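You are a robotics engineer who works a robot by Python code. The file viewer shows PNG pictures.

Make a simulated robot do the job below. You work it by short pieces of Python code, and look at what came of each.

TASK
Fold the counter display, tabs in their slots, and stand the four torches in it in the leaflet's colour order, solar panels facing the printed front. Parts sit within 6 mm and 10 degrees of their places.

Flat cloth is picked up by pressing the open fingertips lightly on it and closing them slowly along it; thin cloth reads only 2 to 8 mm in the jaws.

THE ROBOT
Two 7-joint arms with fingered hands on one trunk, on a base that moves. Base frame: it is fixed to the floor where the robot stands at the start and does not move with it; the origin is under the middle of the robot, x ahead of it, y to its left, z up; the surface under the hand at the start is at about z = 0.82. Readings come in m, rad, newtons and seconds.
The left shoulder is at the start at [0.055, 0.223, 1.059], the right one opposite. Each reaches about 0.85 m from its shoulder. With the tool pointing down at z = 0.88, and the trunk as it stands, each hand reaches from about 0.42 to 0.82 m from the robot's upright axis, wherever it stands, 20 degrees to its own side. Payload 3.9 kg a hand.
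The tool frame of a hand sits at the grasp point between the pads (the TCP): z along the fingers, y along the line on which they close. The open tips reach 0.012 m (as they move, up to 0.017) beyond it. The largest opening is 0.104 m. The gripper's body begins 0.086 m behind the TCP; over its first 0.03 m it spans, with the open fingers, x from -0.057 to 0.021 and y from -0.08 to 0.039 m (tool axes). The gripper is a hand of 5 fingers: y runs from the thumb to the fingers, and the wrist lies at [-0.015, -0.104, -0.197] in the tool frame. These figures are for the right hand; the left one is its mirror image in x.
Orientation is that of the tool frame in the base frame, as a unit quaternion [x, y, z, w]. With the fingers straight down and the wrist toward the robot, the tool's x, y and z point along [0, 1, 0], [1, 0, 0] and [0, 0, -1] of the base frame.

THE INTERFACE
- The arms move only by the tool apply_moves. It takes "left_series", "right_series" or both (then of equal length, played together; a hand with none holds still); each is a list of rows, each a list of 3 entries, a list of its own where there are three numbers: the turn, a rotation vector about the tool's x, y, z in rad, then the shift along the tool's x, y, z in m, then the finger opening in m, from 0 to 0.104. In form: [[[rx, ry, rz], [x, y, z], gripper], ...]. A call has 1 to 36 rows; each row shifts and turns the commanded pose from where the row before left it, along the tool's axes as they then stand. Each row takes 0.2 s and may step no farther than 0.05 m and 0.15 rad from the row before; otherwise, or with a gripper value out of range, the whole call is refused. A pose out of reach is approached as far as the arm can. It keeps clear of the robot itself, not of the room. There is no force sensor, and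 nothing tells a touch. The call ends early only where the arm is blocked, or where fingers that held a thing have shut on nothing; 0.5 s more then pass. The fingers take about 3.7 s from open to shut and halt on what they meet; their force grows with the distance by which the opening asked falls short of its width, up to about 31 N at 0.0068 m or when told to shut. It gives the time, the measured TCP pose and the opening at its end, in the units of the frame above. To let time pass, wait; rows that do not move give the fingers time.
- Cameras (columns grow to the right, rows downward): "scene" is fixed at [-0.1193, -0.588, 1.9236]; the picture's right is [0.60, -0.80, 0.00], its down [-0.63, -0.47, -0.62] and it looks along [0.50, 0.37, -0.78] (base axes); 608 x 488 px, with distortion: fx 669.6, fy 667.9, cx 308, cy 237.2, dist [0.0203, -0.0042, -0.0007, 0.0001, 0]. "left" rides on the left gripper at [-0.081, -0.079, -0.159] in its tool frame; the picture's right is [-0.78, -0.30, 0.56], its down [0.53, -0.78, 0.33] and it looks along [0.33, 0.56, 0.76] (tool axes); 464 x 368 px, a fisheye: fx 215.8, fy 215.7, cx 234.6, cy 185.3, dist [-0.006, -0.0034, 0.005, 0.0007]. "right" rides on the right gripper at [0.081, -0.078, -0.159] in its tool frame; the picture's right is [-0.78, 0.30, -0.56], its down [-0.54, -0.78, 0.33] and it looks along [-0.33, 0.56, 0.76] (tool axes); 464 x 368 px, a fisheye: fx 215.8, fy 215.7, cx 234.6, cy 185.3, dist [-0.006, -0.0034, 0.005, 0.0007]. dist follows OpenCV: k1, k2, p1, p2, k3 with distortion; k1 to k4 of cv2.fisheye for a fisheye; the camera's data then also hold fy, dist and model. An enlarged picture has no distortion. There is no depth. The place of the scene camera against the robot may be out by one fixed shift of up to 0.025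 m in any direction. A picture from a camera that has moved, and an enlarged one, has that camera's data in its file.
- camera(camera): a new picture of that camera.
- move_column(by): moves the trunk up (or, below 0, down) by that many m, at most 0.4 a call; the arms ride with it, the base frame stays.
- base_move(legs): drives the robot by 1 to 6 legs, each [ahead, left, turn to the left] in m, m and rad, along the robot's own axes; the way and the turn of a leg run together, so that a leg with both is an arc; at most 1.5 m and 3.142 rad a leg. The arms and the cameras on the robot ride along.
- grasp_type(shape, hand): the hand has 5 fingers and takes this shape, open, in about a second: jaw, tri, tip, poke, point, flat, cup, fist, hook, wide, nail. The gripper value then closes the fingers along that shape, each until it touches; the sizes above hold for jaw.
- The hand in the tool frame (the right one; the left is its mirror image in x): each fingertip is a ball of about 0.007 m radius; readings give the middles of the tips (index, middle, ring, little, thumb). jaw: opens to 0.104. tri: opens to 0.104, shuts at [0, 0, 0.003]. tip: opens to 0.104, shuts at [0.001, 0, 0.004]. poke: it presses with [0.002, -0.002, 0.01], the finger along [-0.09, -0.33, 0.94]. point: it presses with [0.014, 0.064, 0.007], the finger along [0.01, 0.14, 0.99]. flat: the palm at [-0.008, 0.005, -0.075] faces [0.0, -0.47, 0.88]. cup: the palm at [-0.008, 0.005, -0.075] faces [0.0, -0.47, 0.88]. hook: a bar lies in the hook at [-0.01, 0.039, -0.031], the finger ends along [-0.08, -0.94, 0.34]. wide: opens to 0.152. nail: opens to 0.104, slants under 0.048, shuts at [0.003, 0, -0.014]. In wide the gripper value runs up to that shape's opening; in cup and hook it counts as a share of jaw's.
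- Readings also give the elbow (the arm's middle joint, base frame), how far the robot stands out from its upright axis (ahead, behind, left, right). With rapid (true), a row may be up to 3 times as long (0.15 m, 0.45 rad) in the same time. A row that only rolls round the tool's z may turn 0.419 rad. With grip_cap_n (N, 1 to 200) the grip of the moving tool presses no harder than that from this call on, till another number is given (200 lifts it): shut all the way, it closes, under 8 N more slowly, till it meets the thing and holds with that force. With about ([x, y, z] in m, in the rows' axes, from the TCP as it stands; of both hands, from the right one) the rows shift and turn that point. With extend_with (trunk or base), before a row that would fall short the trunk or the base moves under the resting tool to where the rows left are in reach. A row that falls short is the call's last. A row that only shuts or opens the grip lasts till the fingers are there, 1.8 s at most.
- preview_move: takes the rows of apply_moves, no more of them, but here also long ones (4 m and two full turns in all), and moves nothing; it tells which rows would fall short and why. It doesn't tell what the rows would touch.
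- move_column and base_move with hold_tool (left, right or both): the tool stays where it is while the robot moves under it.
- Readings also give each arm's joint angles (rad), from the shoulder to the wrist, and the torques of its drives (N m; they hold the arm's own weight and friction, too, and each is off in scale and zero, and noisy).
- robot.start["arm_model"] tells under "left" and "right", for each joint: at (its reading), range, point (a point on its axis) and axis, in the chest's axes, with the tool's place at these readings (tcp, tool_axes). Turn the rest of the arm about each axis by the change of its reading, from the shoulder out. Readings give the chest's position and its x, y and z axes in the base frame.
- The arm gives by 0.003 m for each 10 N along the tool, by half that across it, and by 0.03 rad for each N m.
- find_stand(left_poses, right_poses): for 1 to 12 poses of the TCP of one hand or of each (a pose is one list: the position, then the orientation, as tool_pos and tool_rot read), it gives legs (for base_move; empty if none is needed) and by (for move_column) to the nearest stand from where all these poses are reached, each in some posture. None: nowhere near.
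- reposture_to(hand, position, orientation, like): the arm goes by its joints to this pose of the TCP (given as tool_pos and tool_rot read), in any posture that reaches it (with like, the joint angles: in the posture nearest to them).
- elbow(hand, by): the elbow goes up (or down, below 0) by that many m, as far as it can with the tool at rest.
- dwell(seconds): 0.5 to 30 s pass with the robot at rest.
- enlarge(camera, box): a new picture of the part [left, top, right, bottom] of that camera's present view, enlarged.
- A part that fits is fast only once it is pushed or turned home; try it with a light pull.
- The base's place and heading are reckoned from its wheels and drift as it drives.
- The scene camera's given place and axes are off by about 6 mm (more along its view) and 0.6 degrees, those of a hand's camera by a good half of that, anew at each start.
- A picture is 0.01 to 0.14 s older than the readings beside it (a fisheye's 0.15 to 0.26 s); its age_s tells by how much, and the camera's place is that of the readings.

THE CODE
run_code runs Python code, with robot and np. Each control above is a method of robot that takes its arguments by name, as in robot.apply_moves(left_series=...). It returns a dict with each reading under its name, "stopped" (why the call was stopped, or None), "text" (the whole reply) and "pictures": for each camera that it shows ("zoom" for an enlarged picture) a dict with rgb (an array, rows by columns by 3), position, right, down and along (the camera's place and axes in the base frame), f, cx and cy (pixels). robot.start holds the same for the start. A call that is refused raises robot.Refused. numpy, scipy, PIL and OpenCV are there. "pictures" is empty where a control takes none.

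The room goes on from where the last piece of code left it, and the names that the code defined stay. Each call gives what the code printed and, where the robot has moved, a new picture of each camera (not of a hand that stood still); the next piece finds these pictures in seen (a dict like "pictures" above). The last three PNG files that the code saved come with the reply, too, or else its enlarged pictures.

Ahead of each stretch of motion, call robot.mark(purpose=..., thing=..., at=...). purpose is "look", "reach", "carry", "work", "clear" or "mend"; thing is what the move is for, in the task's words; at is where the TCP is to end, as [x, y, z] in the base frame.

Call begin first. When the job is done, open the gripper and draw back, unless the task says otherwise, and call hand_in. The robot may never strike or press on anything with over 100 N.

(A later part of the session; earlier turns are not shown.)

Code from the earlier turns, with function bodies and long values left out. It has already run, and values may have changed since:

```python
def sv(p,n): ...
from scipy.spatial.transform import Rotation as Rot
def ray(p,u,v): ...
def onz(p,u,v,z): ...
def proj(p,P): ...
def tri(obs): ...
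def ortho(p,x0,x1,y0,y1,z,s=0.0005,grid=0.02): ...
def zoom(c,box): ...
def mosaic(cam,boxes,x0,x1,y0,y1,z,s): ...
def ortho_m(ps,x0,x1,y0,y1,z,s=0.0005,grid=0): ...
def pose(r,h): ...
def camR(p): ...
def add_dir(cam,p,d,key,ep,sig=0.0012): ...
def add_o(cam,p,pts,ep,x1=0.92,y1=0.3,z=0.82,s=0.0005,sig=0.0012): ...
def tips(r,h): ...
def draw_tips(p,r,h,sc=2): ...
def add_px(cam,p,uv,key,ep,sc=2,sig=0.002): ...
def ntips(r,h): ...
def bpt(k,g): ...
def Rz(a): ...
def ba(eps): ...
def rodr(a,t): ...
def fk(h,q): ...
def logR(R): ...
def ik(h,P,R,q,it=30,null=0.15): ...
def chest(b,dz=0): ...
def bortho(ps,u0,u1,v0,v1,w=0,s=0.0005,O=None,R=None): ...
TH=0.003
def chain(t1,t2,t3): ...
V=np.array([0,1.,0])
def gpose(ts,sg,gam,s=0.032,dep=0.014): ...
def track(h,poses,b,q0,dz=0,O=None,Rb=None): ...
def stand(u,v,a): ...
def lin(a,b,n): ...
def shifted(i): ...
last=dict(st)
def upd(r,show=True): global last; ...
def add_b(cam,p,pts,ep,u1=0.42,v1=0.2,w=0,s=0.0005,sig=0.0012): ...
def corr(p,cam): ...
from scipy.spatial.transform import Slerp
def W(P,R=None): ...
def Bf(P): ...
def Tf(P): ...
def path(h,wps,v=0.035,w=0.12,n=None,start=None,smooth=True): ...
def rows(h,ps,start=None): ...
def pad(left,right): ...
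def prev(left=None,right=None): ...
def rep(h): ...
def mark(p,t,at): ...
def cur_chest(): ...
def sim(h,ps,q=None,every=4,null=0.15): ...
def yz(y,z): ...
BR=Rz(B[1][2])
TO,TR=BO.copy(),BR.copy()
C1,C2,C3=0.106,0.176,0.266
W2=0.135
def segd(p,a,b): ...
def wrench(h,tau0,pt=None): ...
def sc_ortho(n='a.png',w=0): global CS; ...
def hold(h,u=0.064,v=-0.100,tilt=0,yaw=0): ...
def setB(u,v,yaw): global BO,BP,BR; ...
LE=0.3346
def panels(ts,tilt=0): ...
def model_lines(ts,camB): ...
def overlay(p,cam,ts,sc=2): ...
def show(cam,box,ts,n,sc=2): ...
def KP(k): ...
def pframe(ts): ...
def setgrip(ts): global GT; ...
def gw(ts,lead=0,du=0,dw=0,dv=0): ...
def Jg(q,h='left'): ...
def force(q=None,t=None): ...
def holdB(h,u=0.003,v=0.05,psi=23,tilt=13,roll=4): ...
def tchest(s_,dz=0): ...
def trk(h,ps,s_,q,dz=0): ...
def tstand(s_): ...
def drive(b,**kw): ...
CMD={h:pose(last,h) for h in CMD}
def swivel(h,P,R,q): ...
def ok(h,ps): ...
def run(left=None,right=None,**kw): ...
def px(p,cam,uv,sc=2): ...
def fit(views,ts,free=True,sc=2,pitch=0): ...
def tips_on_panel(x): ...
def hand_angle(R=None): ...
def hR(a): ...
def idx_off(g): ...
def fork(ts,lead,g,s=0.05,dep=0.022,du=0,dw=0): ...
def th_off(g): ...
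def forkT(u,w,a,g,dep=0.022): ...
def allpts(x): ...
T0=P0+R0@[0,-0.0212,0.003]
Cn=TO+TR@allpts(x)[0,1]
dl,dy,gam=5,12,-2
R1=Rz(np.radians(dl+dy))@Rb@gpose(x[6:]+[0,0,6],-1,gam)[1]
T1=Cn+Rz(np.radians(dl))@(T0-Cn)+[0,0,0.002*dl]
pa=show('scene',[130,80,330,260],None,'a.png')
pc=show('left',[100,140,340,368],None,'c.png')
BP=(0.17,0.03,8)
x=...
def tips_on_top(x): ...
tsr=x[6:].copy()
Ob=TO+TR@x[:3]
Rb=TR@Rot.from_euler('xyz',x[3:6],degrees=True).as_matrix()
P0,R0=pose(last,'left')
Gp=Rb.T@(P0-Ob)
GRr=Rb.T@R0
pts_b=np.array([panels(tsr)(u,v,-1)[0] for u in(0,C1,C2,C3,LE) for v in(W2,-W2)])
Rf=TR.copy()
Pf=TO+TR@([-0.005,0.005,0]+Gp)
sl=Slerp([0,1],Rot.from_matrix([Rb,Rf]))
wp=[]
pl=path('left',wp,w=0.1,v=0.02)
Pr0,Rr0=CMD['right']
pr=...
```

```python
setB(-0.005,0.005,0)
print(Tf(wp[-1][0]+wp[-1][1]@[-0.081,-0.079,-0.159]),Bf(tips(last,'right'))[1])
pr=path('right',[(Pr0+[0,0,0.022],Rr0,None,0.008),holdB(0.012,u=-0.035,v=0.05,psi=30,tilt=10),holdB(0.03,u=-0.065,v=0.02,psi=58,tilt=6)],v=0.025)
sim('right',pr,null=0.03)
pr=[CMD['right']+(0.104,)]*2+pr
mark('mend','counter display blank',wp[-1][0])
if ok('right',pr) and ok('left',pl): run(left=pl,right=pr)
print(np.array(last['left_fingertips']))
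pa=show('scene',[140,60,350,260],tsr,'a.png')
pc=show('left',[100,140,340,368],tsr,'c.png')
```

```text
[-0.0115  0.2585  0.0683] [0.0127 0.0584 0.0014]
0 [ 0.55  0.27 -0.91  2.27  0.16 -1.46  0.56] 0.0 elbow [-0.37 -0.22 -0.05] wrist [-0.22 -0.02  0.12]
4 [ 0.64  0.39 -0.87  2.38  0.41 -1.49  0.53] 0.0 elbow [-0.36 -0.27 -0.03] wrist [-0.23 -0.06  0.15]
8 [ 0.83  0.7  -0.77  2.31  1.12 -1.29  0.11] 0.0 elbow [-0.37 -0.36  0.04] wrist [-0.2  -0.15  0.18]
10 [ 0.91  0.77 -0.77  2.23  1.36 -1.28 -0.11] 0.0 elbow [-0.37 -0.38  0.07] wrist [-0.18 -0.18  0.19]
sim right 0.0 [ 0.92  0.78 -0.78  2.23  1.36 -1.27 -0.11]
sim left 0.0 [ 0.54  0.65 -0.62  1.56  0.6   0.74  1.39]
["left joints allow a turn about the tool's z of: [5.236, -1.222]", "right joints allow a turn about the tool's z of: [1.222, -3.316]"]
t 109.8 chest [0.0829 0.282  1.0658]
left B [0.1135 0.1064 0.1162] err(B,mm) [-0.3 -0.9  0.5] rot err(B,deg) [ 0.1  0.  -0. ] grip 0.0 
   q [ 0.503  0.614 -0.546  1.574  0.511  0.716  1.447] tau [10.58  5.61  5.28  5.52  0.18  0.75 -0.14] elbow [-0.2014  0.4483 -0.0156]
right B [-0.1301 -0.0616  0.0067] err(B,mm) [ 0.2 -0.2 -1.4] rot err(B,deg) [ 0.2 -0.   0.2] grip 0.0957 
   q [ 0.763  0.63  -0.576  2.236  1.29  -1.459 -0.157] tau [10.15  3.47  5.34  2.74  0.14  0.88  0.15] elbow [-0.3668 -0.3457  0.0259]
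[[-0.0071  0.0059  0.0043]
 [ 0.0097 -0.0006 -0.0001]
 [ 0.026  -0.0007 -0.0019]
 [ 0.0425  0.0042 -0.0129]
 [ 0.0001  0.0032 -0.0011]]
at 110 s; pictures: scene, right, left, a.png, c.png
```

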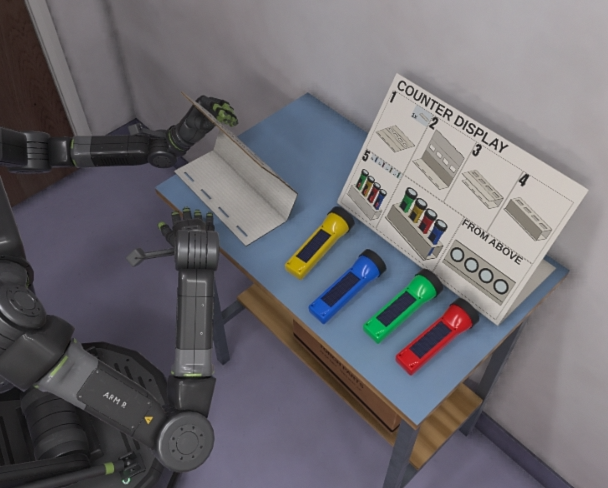

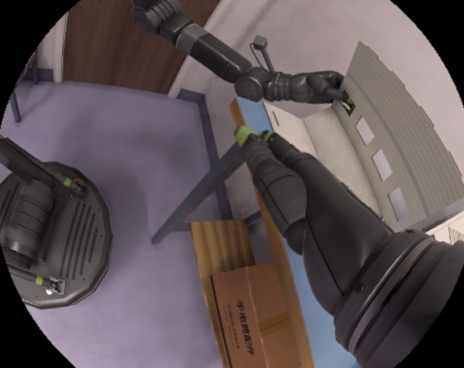

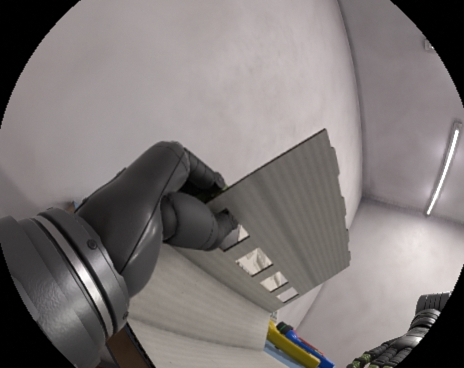

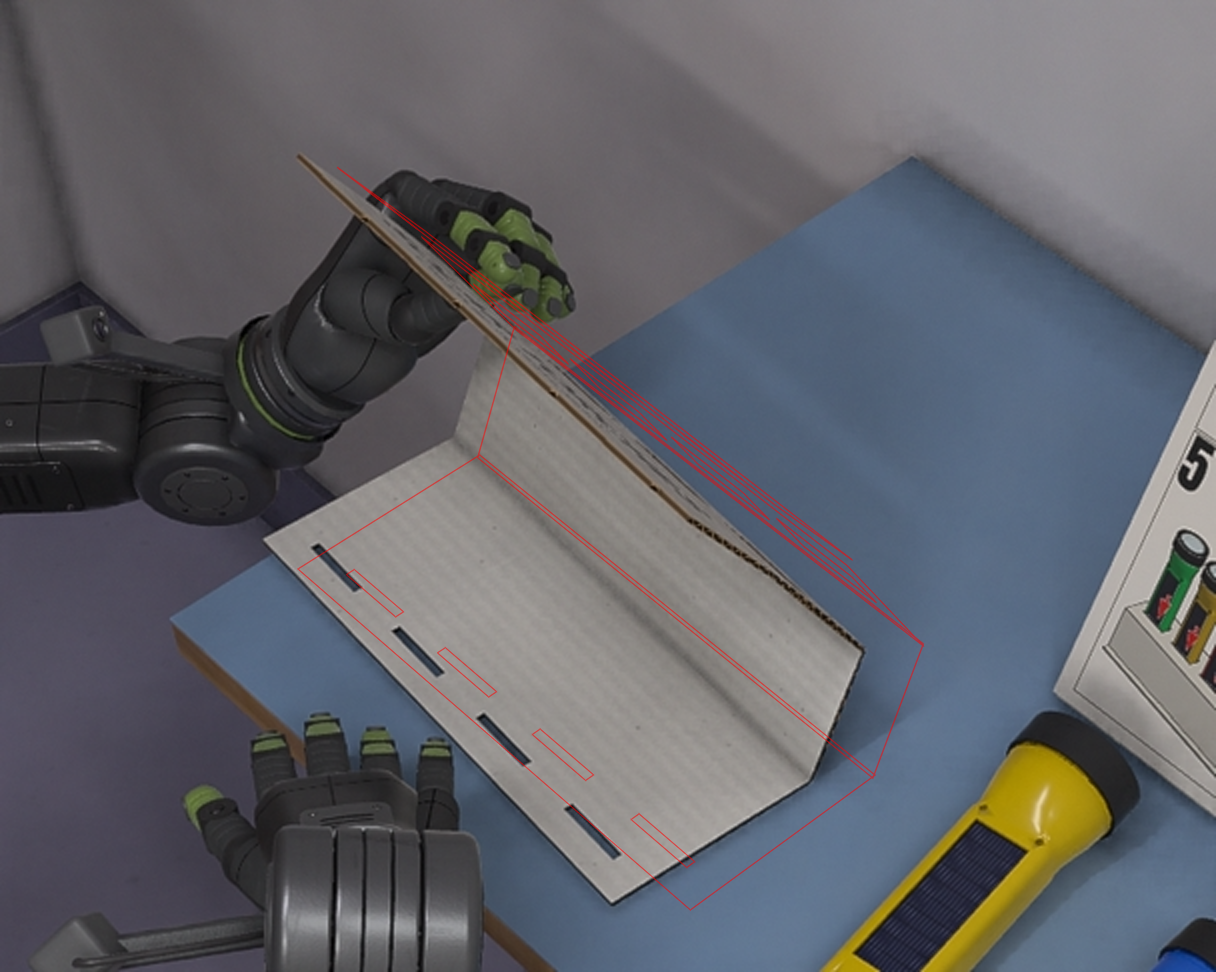

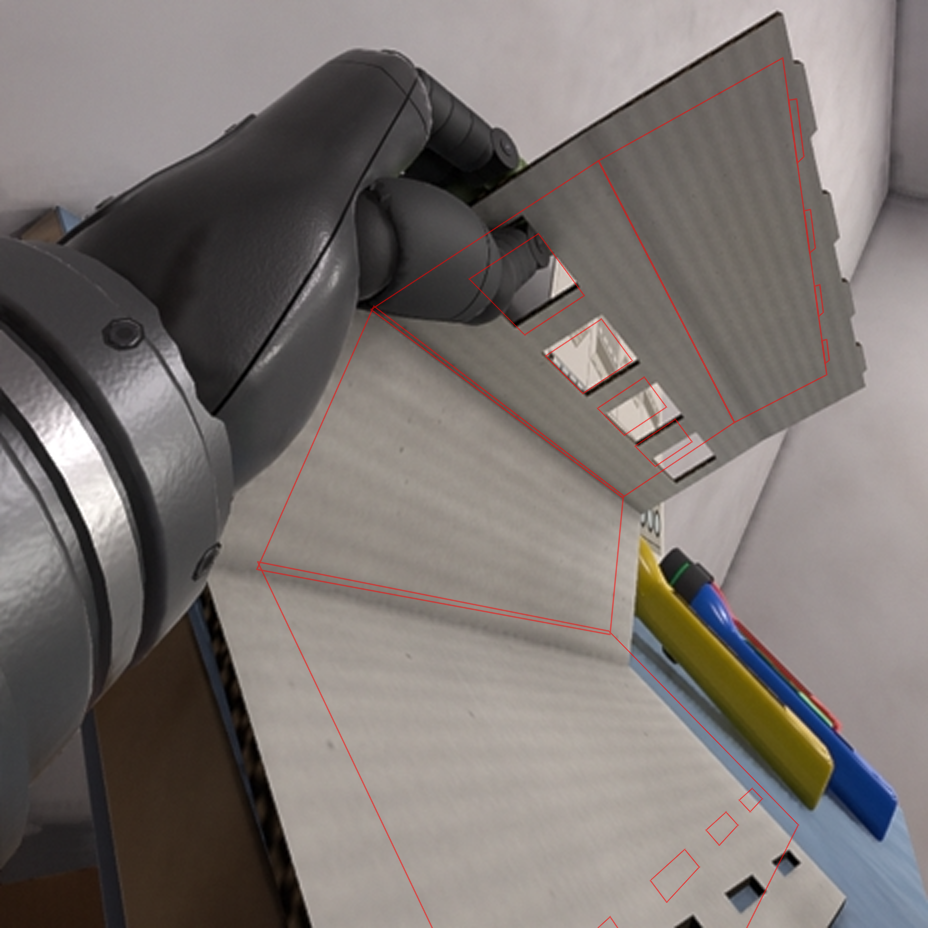

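```python
x=fit([(pa,'scene',{'NL':(263,538),'NR':(611,901),'s3':(336,568),'s2':(417,651),'s1':(503,740),'s0':(592,831),(LE,W2,0):(297,156),(LE,-W2,0):(693,523),'1R':(808,780),'1L':(455,436),(C2,-W2,0):(862,648)}),
 (pc,'left',{'FL':(782,16),'FR':(866,384),'1R':(629,664),'2R':(639,512),'s1':(744,893),'s0':(786,860),'h2':(592,355)})],tsr)
print(allpts(x).reshape(5,6));tips_on_top(x)
```

```text
uvw [-0.0154  0.0309 -0.0003] roll,pitch,yaw [ 0.32  0.16 -4.3 ] angles [63.9 56.1  5.5] rms 0.7
[[-0.0053  0.1655 -0.0011 -0.0255 -0.1037 -0.0026]
 [ 0.1004  0.1576 -0.0014  0.0802 -0.1117 -0.0029]
 [ 0.1313  0.1549  0.0614  0.111  -0.1144  0.0599]
 [ 0.0866  0.1578  0.1395  0.0664 -0.1114  0.138 ]
 [ 0.0471  0.1605  0.1955  0.0268 -0.1088  0.194 ]]
from crease 2, depth, n (mm)
 [[ 66.3  45.4 -15.5]
 [ 48.1  46.7 -12.2]
 [ 32.1  48.2 -15.5]
 [ 14.3  39.6 -20.9]
 [ 57.6  42.7 -13.2]
 [ 57.4  44.7 -10.5]]
tool axes in (d,V,n) rows [[-0.9523 -0.1919 -0.2374]
 [ 0.1655  0.3287 -0.9298]
 [ 0.2565 -0.9247 -0.2812]]
at 110 s; pictures: none, as the robot has not moved
```

```python
setB(x[0],x[1],x[5]);tsr=x[6:].copy()
p1,p2,p3,d,n=chain(tsr[0],tsr[1],0)
def ontop(a,dep,nn): return W(p2+a*d+V*(W2-dep)+nn*n)
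Rc=CMD['left'][1];Ra=hR(tsr[0]+tsr[1]);Rm=Slerp([0,1],Rot.from_matrix([Rc,Ra]))(0.4).as_matrix()
pl=path('left',[(ontop(0.049,0.037,-0.005),Rc,0.04)],n=4,smooth=False)
pl+=path('left',[(ontop(0.047,0.032,0.0),Rm,0.04)],n=4,smooth=False,start=pl[-1][:2])
PG=W(*gpose(tsr,-1,15,s=0.046,dep=0.02))
pl+=path('left',[(ontop(0.075,0.022,0.0),Ra,0.04),PG+(0.04,)],v=0.02,start=pl[-1][:2])
mark('reach','counter display tab panel',PG[0])
if ok('left',pl):run(left=pl)
print(np.array(last['left_fingertips']))
pa=show('scene',[140,60,350,260],tsr,'a.png')
pc=show('left',[100,140,340,368],tsr,'c.png')
```

```text
sim left 0.0 [ 0.68  1.03 -0.77  1.8   0.6   0.68  1.74]
["left joints allow a turn about the tool's z of: [6.109, -0.873]"]
t 113.3 chest [0.0829 0.2824 1.0658]
left B [0.0645 0.117  0.1771] err(B,mm) [-0.7  2.   0.3] rot err(B,deg) [-0.   0.2  0.5] grip 0.0411 
   q [ 0.604  0.998 -0.658  1.817  0.51   0.641  1.803] tau [ 9.44  8.45  6.69  3.54  0.38  0.67 -0.14] elbow [-0.2161  0.4937  0.0758]
[[-0.0058  0.0272  0.0036]
 [ 0.011   0.0275  0.0033]
 [ 0.0273  0.0276  0.0005]
 [ 0.0415  0.029  -0.0119]
 [ 0.0002 -0.0287  0.0034]]
at 113 s; pictures: scene, left, a.png, c.png
```

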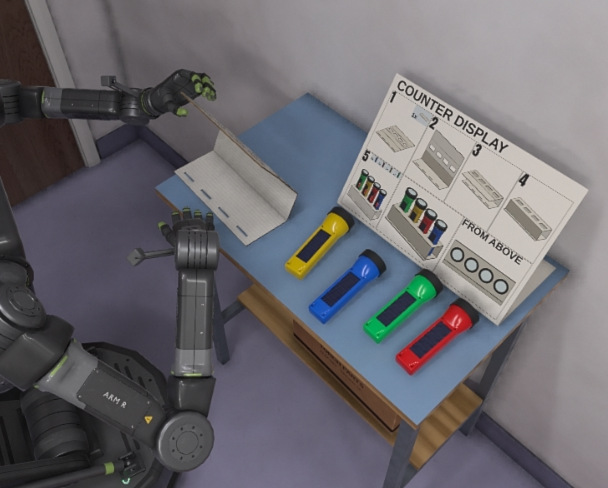

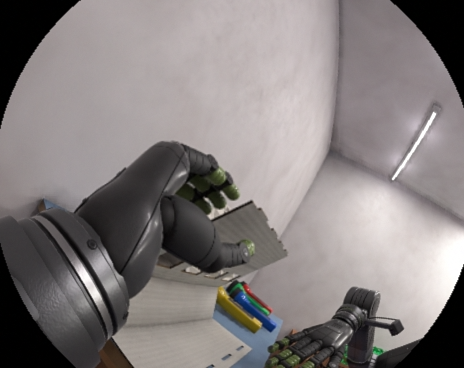

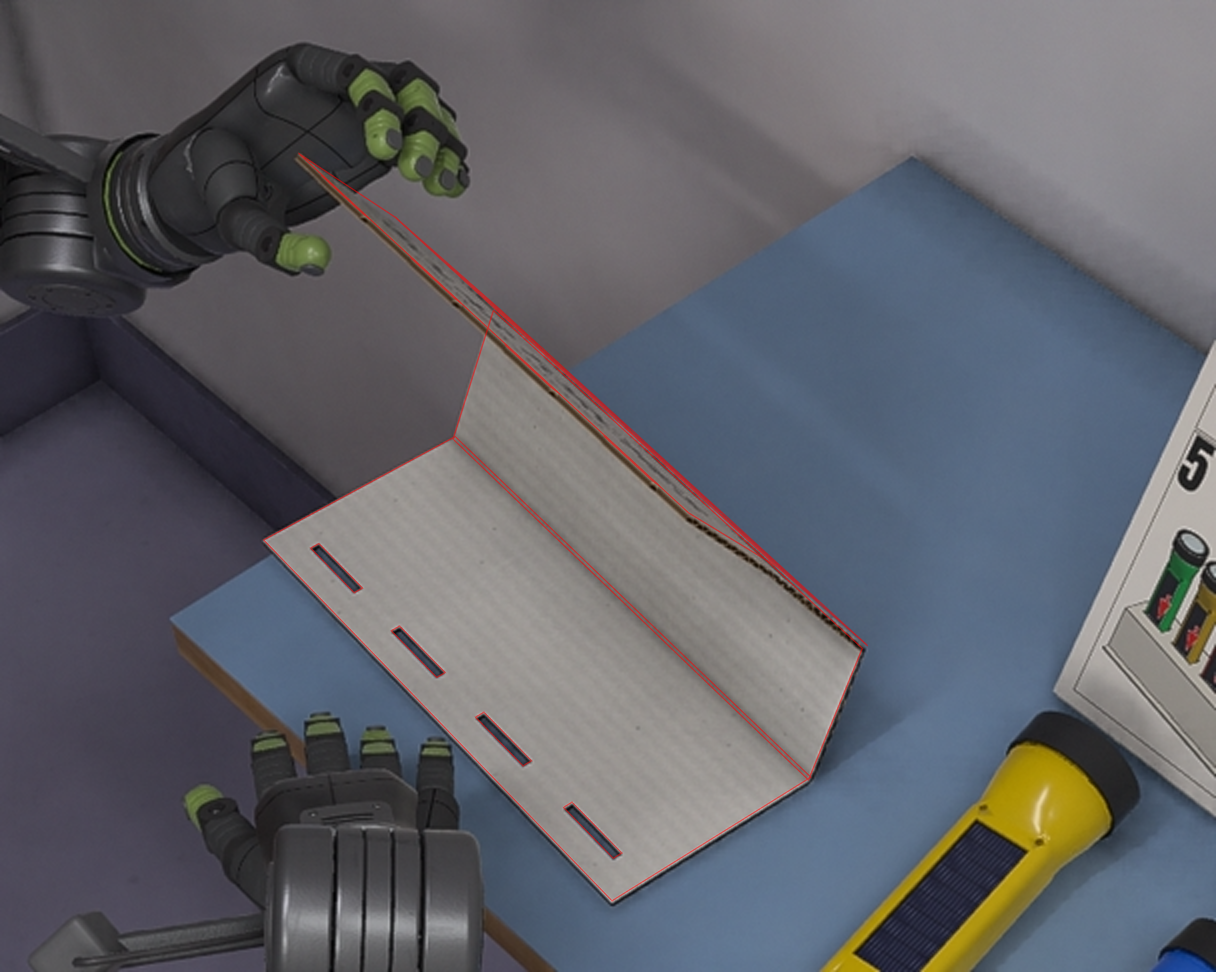

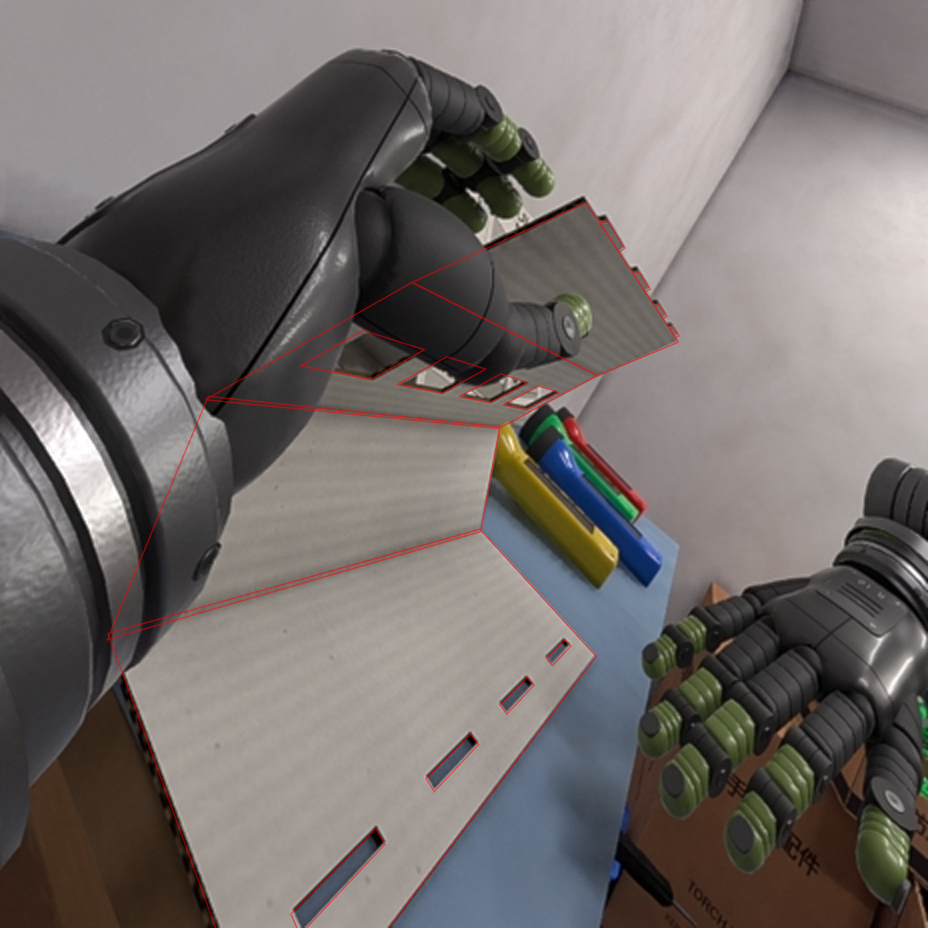

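```python
run(left=[CMD['left']+(0.0,)]*2);print(np.array(last['left_fingertips']))
setgrip(tsr)
b0=np.array(BP);b1=np.array([-0.010,0.009,-3.0]);pl=[];ts=np.array([90,83,3.5]);N=11
for i in range(1,N+1):
    s=(1-np.cos(np.pi*i/N))/2;setB(*(b0+(b1-b0)*min(1,i/4)));pl.append(gw(tsr+(ts-tsr)*s)+(0.0,))
pr=path('right',[holdB(0.13,u=-0.07,v=0.0,psi=55,tilt=3)],n=N)
mark('work','counter display top panel',pl[-1][0])
if ok('right',pr) and ok('left',pl): run(left=pl,right=pr)
print(np.array(last['left_fingertips']));force()
pa=show('scene',[130,100,320,260],ts,'a.png')
pb=show('right',[190,40,400,250],ts,'b.png')
pc=show('left',[90,160,320,368],ts,'c.png')
```

```text
["left joints allow a turn about the tool's z of: [6.109, -0.873]"]
t 115.7 chest [0.0828 0.2825 1.0658]
left B [0.0645 0.1172 0.1775] err(B,mm) [-0.6  2.2  0.7] rot err(B,deg) [-0.1 -0.   0.4] grip 0.0 
   q [ 0.604  0.995 -0.658  1.815  0.51   0.644  1.803] tau [ 8.42  7.74  6.22  3.11  0.21  0.47 -0.17] elbow [-0.2161  0.4937  0.0758]
[[-0.0059  0.0031  0.0033]
 [ 0.0125  0.0027  0.0033]
 [ 0.0274  0.0026  0.0013]
 [ 0.0423  0.0014 -0.0123]
 [ 0.0008 -0.0093  0.0022]]
sim right 0.0 [ 1.25  0.79 -0.75  2.31  1.55 -1.43  0.22]
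sim left 0.0 [ 0.57  0.82 -0.73  1.57  0.08  1.29  1.21]
["left joints allow a turn about the tool's z of: [5.061, -1.745]", "right joints allow a turn about the tool's z of: [3.316, -3.316]"]
t 118.3 chest [0.0828 0.2823 1.0658]
left B [-0.0298  0.1155  0.0829] err(B,mm) [ 0.4 -1.6  0.7] rot err(B,deg) [-0.2 -0.2  0.3] grip 0.0 
   q [ 0.543  0.798 -0.677  1.576  0.044  1.286  1.241] tau [ 9.19  7.22  5.04  3.89  0.66 -0.23  0.01] elbow [-0.2147  0.4779  0.021 ]
right B [-0.1409 -0.0782  0.1127] err(B,mm) [-0.6  0.8 -0.9] rot err(B,deg) [-0.  -0.   0.2] grip 0.0957 
   q [ 1.077  0.6   -0.515  2.318  1.461 -1.682  0.211] tau [11.49  1.95  5.07  0.36 -0.13  0.81  0.14] elbow [-0.2785 -0.3781  0.0844]
[[-0.0058  0.0025  0.0033]
 [ 0.0077  0.0023  0.0039]
 [ 0.0272  0.0028  0.0008]
 [ 0.0407  0.002  -0.0124]
 [ 0.0008 -0.0093  0.0022]]
resid [-1.27  0.81 -0.6  -0.44 -0.02 -0.79 -0.01] F on sheet (u,v,w), Mv [ 2.22 -1.85 -1.39  0.18]
at 118 s; pictures: scene, right, left, a.png, b.png, c.png
```

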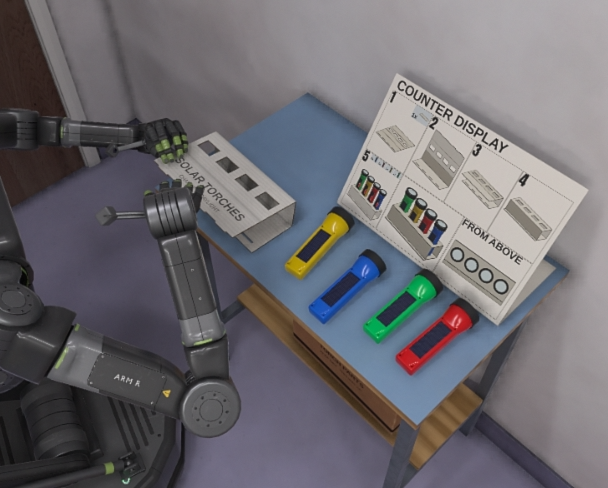

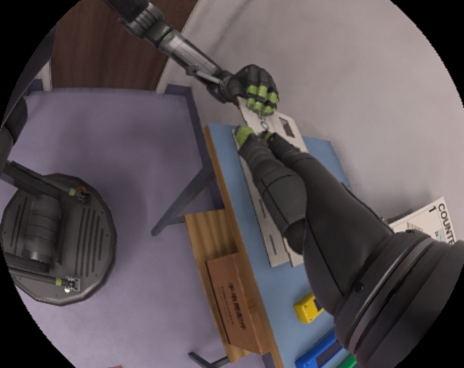

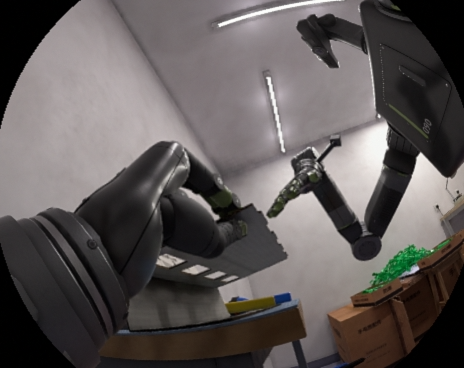

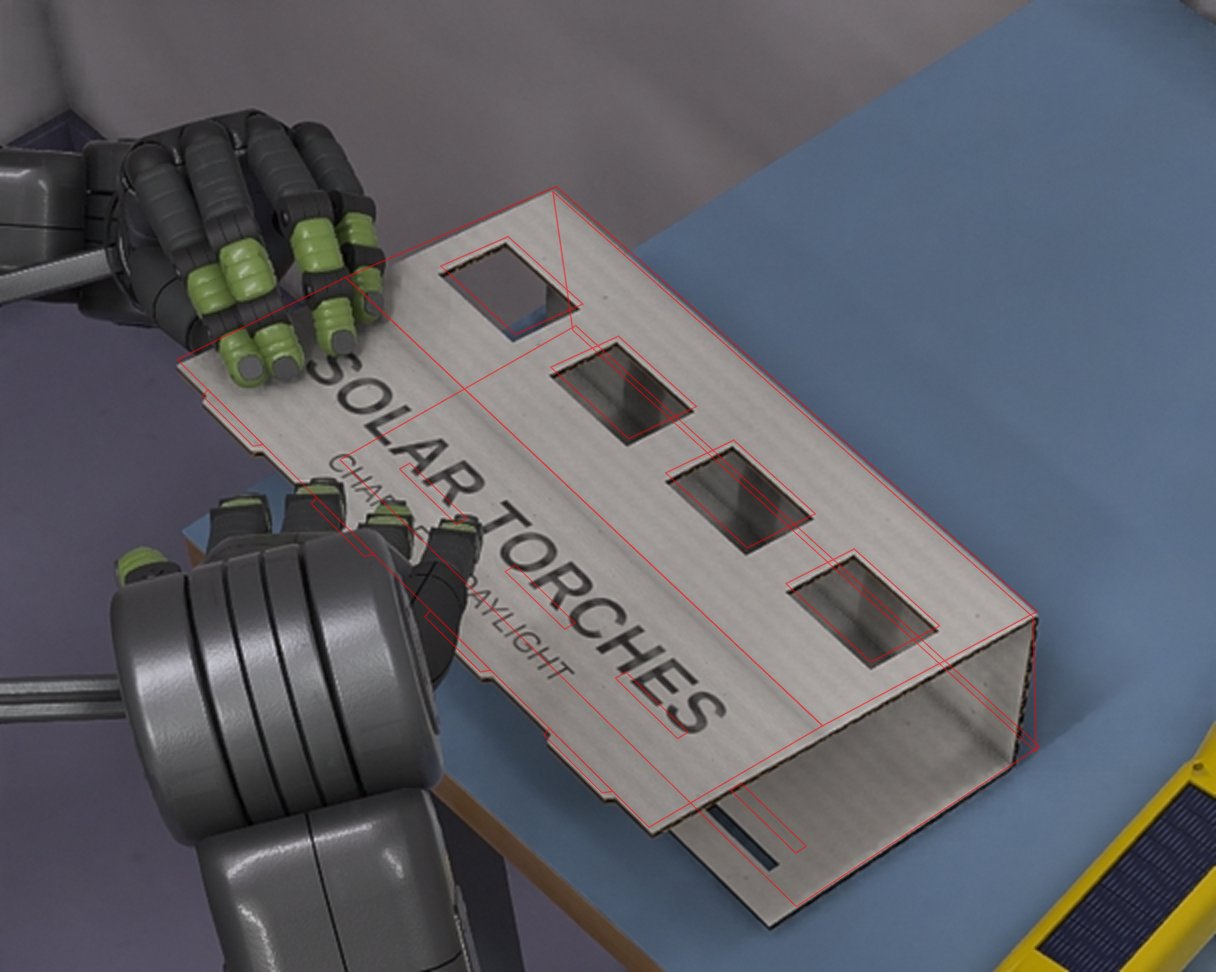

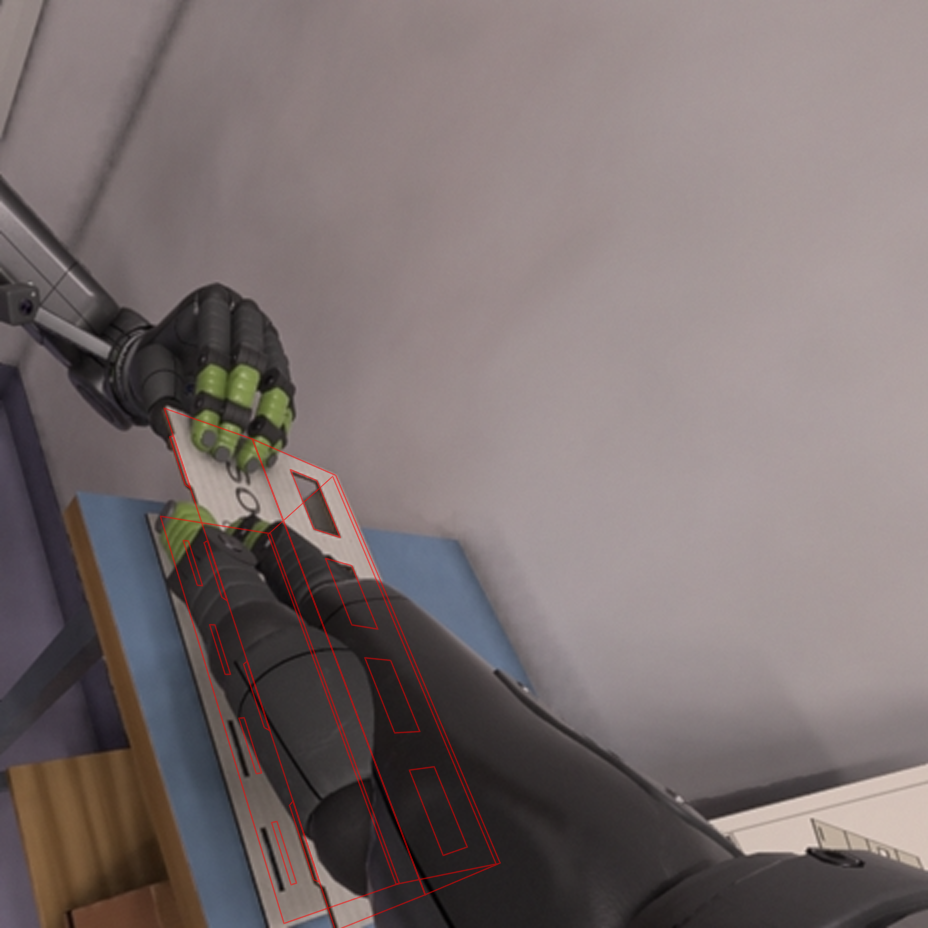

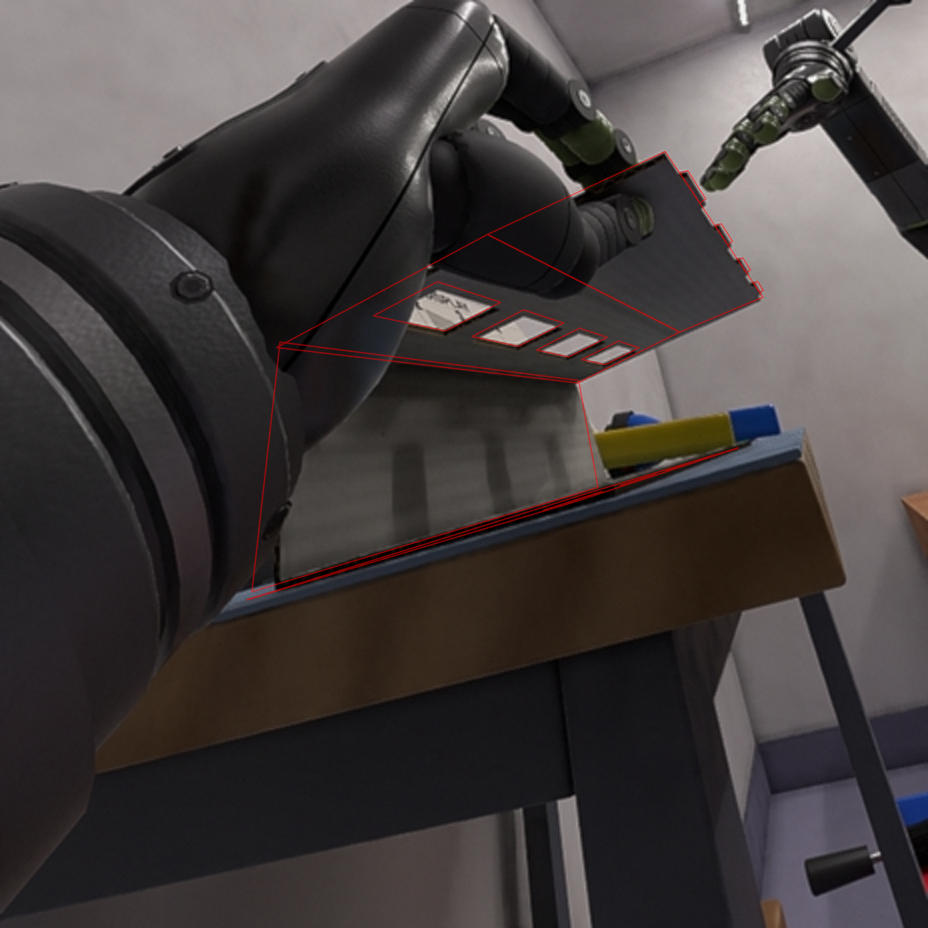

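```python
x=fit([(pa,'scene',{'NR':(771,924),'1R':(1014,763),'FL':(177,366),'FR':(652,833),'h3':(510,291),'h0':(862,612),(C2+0.0001,-W2):(1035,615),(C2+0.0001,W2):(556,190)}),
 (pc,'left',{'FL':(667,156),'FR':(759,300),(C1,W2,0):(277,585)})],(80,92,3),free=False)
tips_on_panel(x);setB(x[0],x[1],x[5]);ts=x[6:].copy()
def top(ts,h,back=0.019,v=0.055):
    p1,p2,p3,d,n=chain(ts[0],ts[1],0);c=p2+back*d-0.0015*n
    return holdB(c[2]+h,u=c[0],v=v,psi=45,tilt=4,roll=9)
pr=path('right',[top(ts,0.05,back=0.06),top(ts,0.012),top(ts,-0.016)+(None,0.007)])
mark('reach','counter display top panel',pr[-1][0])
if ok('right',pr):run(right=pr)
print(Bf(tips(last,'right')),chain(*ts)[1:3])
pa=show('scene',[130,100,320,260],ts,'a.png')
pb=show('right',[190,40,400,250],ts,'b.png')
pc=show('left',[90,160,320,368],ts,'c.png')
```

```text
uvw [-0.0212  0.0094 -0.    ] roll,pitch,yaw [-0.    0.   -2.77] angles [80.5 95.9 -3.5] rms 0.69
s,depth,n (mm)
 [[53.3 20.8 -6. ]
 [40.5 24.9 -6.7]
 [20.9 26.9 -8.5]
 [ 4.4 17.6 -8.7]
 [45.9 21.6  5.3]
 [46.7 19.2 -3.9]]
sim right 0.0 [ 1.24  0.46 -1.    1.82  1.24 -1.25  0.19]
["right joints allow a turn about the tool's z of: [3.316, -2.967]"]
t 121.0 chest [0.0824 0.2824 1.0658]
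right B [ 0.0154 -0.0085  0.0431] err(B,mm) [0.4 0.7 6. ] rot err(B,deg) [ 1.1 -2.2  0.1] grip 0.0957 
   q [ 1.072  0.347 -0.757  1.852  1.1   -1.419  0.108] tau [ 9.4   2.05  2.03  0.68 -0.21 -0.87  0.15] elbow [-0.2232 -0.3062  0.0572]
[[0.0753 0.0628 0.0798]
 [0.0994 0.0572 0.0769]
 [0.108  0.0349 0.0757]
 [0.1085 0.0013 0.0794]
 [0.0276 0.0505 0.1013]] (array([0.1176, 0.    , 0.0675]), array([0.0278, 0.    , 0.0732]))
at 121 s; pictures: scene, right, a.png, b.png, c.png
```

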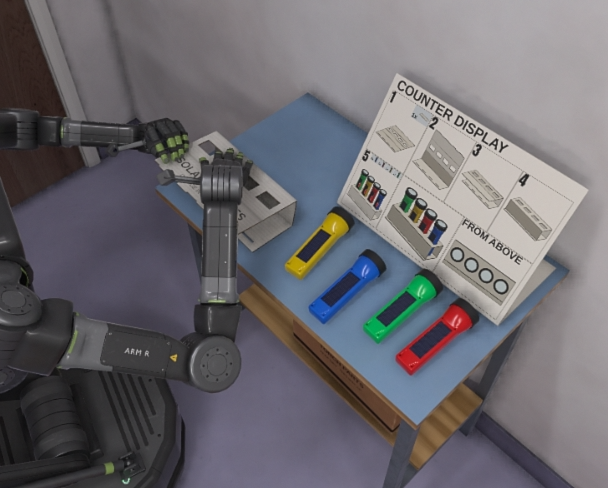

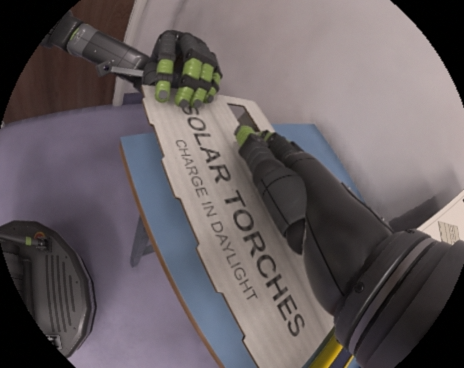

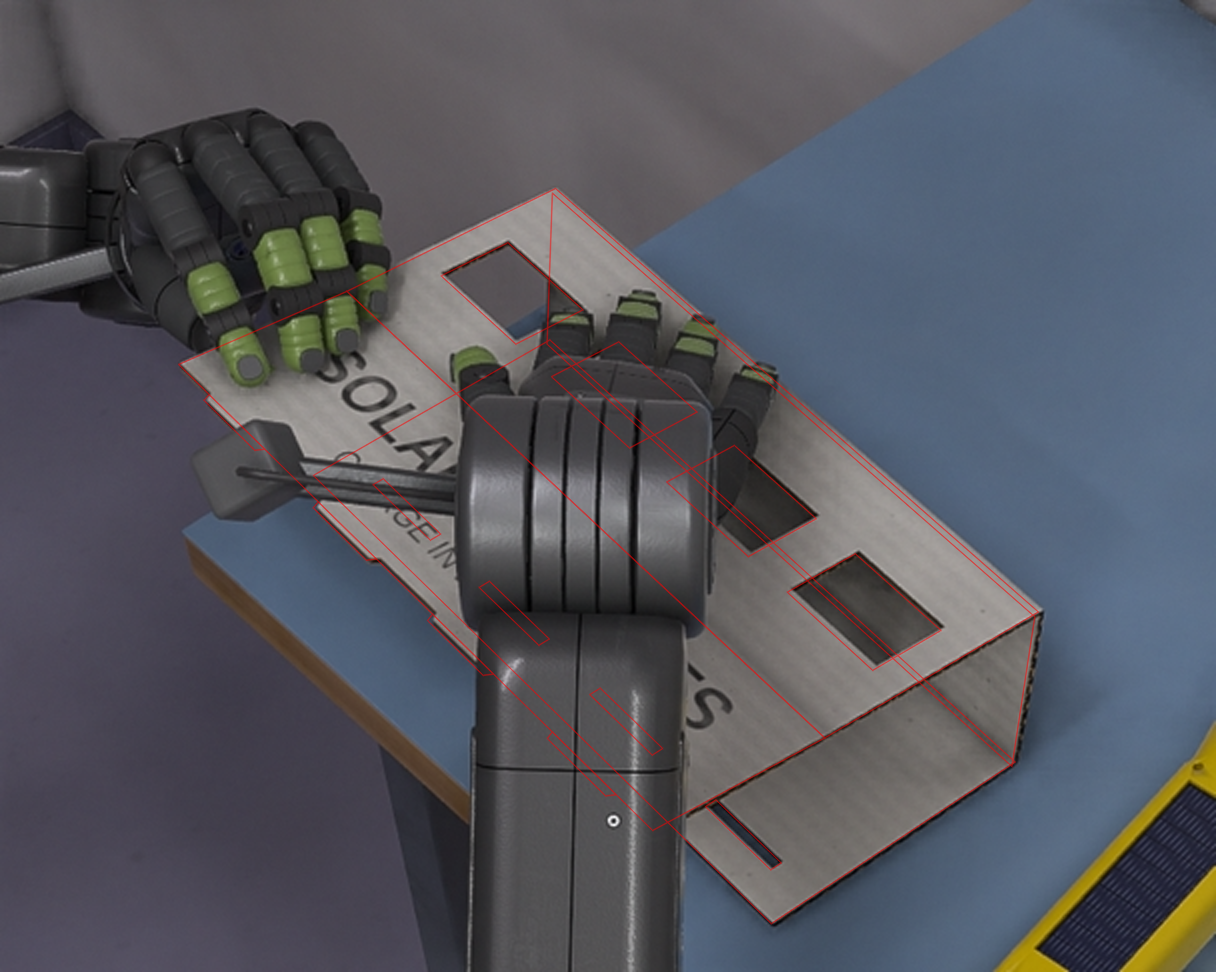

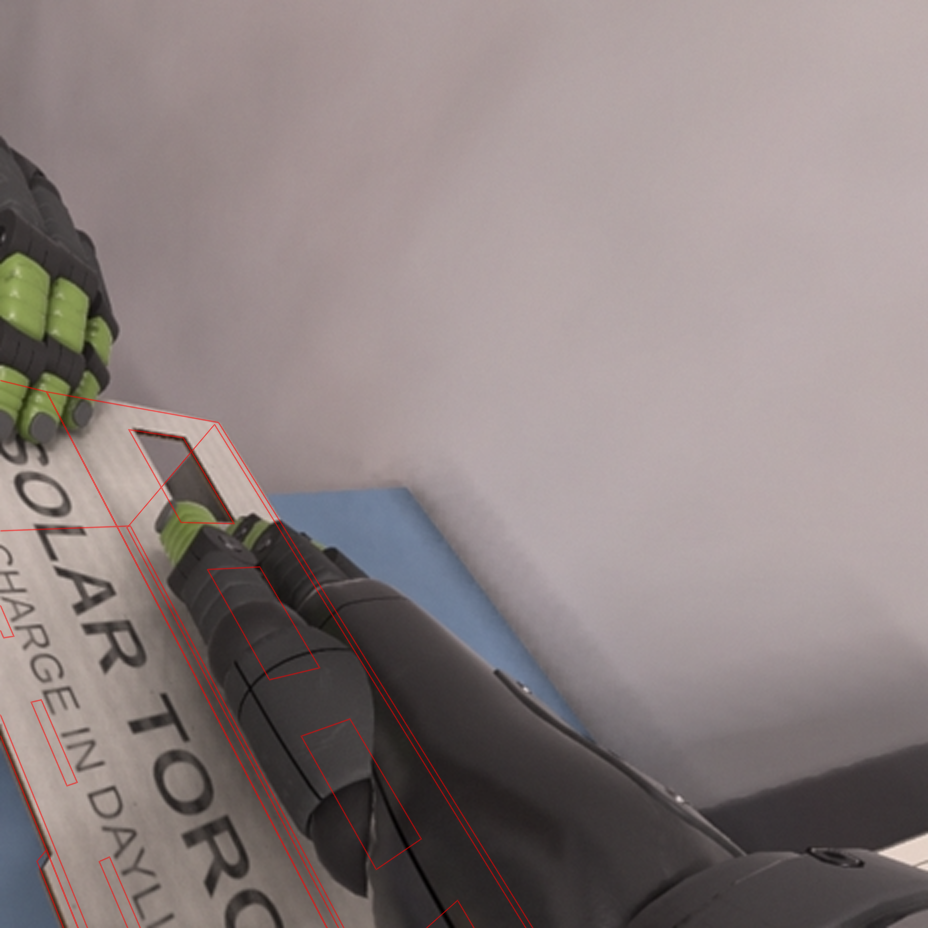

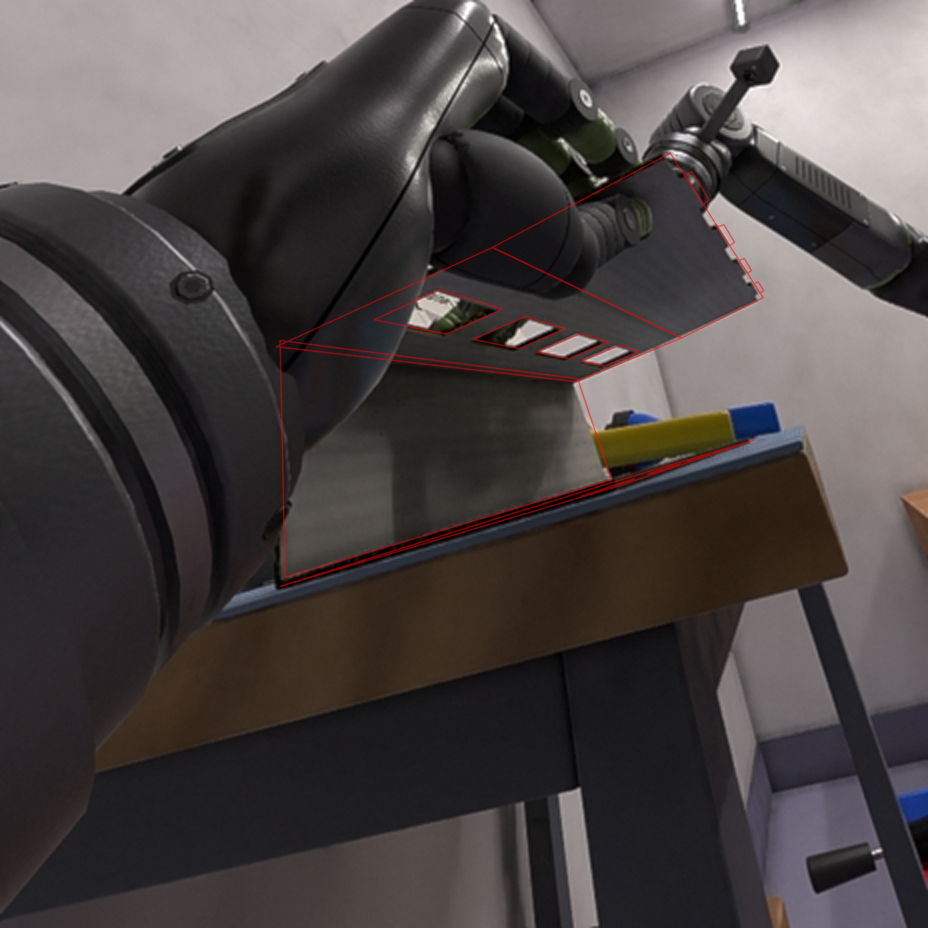

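```python
ts=np.array([87,83,3.])
mark('work','counter display front panel',fork((87,83,100),60,0.026)[0])
I0=CMD['left'][0]+CMD['left'][1]@(idx_off(0)-[0,0.0035,0]);Rh=CMD['left'][1];I1=fork(ts,0,0.026,s=0.048)[0]+hR(ts.sum())@idx_off(0.026);print(Bf(I0),Bf(I1))
pl=[];N=12
for i in range(1,N+1):
    g=min(0.026,0.0055*i-0.0015);R=hR(ts.sum()+max(0,(i-2)/(N-2))*62);pl.append((I0+(I1-I0)*min(1,i/4)-R@idx_off(g),R,0.026))
pl+=[fork((87,83,t),62+min(8,(t-3)*0.5),0.026,s=0.048) for t in (7,12,17,23,29,35,41,47,52,55)]
RT=(CMD['right'][0]+BR@[-0.0095,0,0.001],CMD['right'][1])
pr=path('right',[RT],n=4,smooth=False)
ts=np.array([87,83,55.])
if ok('left',pl):run(left=pl,right=pr)
print(np.array(last['left_fingertips']),Bf(tips(last,'left')));force();print(Bf(tips(last,'right')))
pa=show('scene',[130,100,320,260],ts,'a.png')
pb=show('right',[110,40,350,368],ts,'b.png')
pc=show('left',[140,140,380,368],ts,'c.png')
```

```text
[-0.0252  0.1147  0.0862] [-0.0258  0.113   0.0968]
sim left 0.0 [ 0.98  0.99 -0.78  1.8  -0.87  1.4   0.11]
["left joints allow a turn about the tool's z of: [5.061, -5.411]", "right joints allow a turn about the tool's z of: [2.793, -2.967]"]
t 126.0 chest [0.0835 0.2829 1.0644]
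left B [-0.0022  0.1156  0.071 ] err(B,mm) [ 0.5 -0.2  1.2] rot err(B,deg) [-0.5  0.8  0.2] grip 0.0249 
   q [ 0.826  0.89  -0.534  1.806 -0.97   1.511  0.199] tau [13.61  6.16  7.61  2.92  1.37 -1.3  -0.37] elbow [-0.1548  0.4922  0.0781]
right B [ 0.0086 -0.0076  0.0471] err(B,mm) [3.2 1.6 9. ] rot err(B,deg) [ 1.9 -3.   0.2] grip 0.0957 
   q [ 1.059  0.36  -0.747  1.892  1.098 -1.414  0.124] tau [ 6.87  3.61 -0.17 -0.52  0.1  -2.85  0.18] elbow [-0.2291 -0.3106  0.0546]
[[-0.0044  0.0192  0.0038]
 [ 0.0104  0.0202  0.0043]
 [ 0.0273  0.0199 -0.0001]
 [ 0.0435  0.0217 -0.0131]
 [-0.0077 -0.0154  0.0027]] [[-0.0175  0.1129  0.0584]
 [-0.0242  0.1087  0.0709]
 [-0.0311  0.1086  0.087 ]
 [-0.0406  0.1171  0.1035]
 [ 0.0152  0.115   0.0699]]
resid [ 2.35  0.55  1.69  0.48  0.07 -0.7  -0.41] F on sheet (u,v,w), Mv [ 1.83 -0.16  3.49 -0.4 ]
[[0.0667 0.0626 0.0856]
 [0.0912 0.0552 0.0796]
 [0.1    0.0344 0.0763]
 [0.1012 0.002  0.0849]
 [0.0198 0.0507 0.1062]]
at 126 s; pictures: scene, right, left, a.png, b.png, c.png
```

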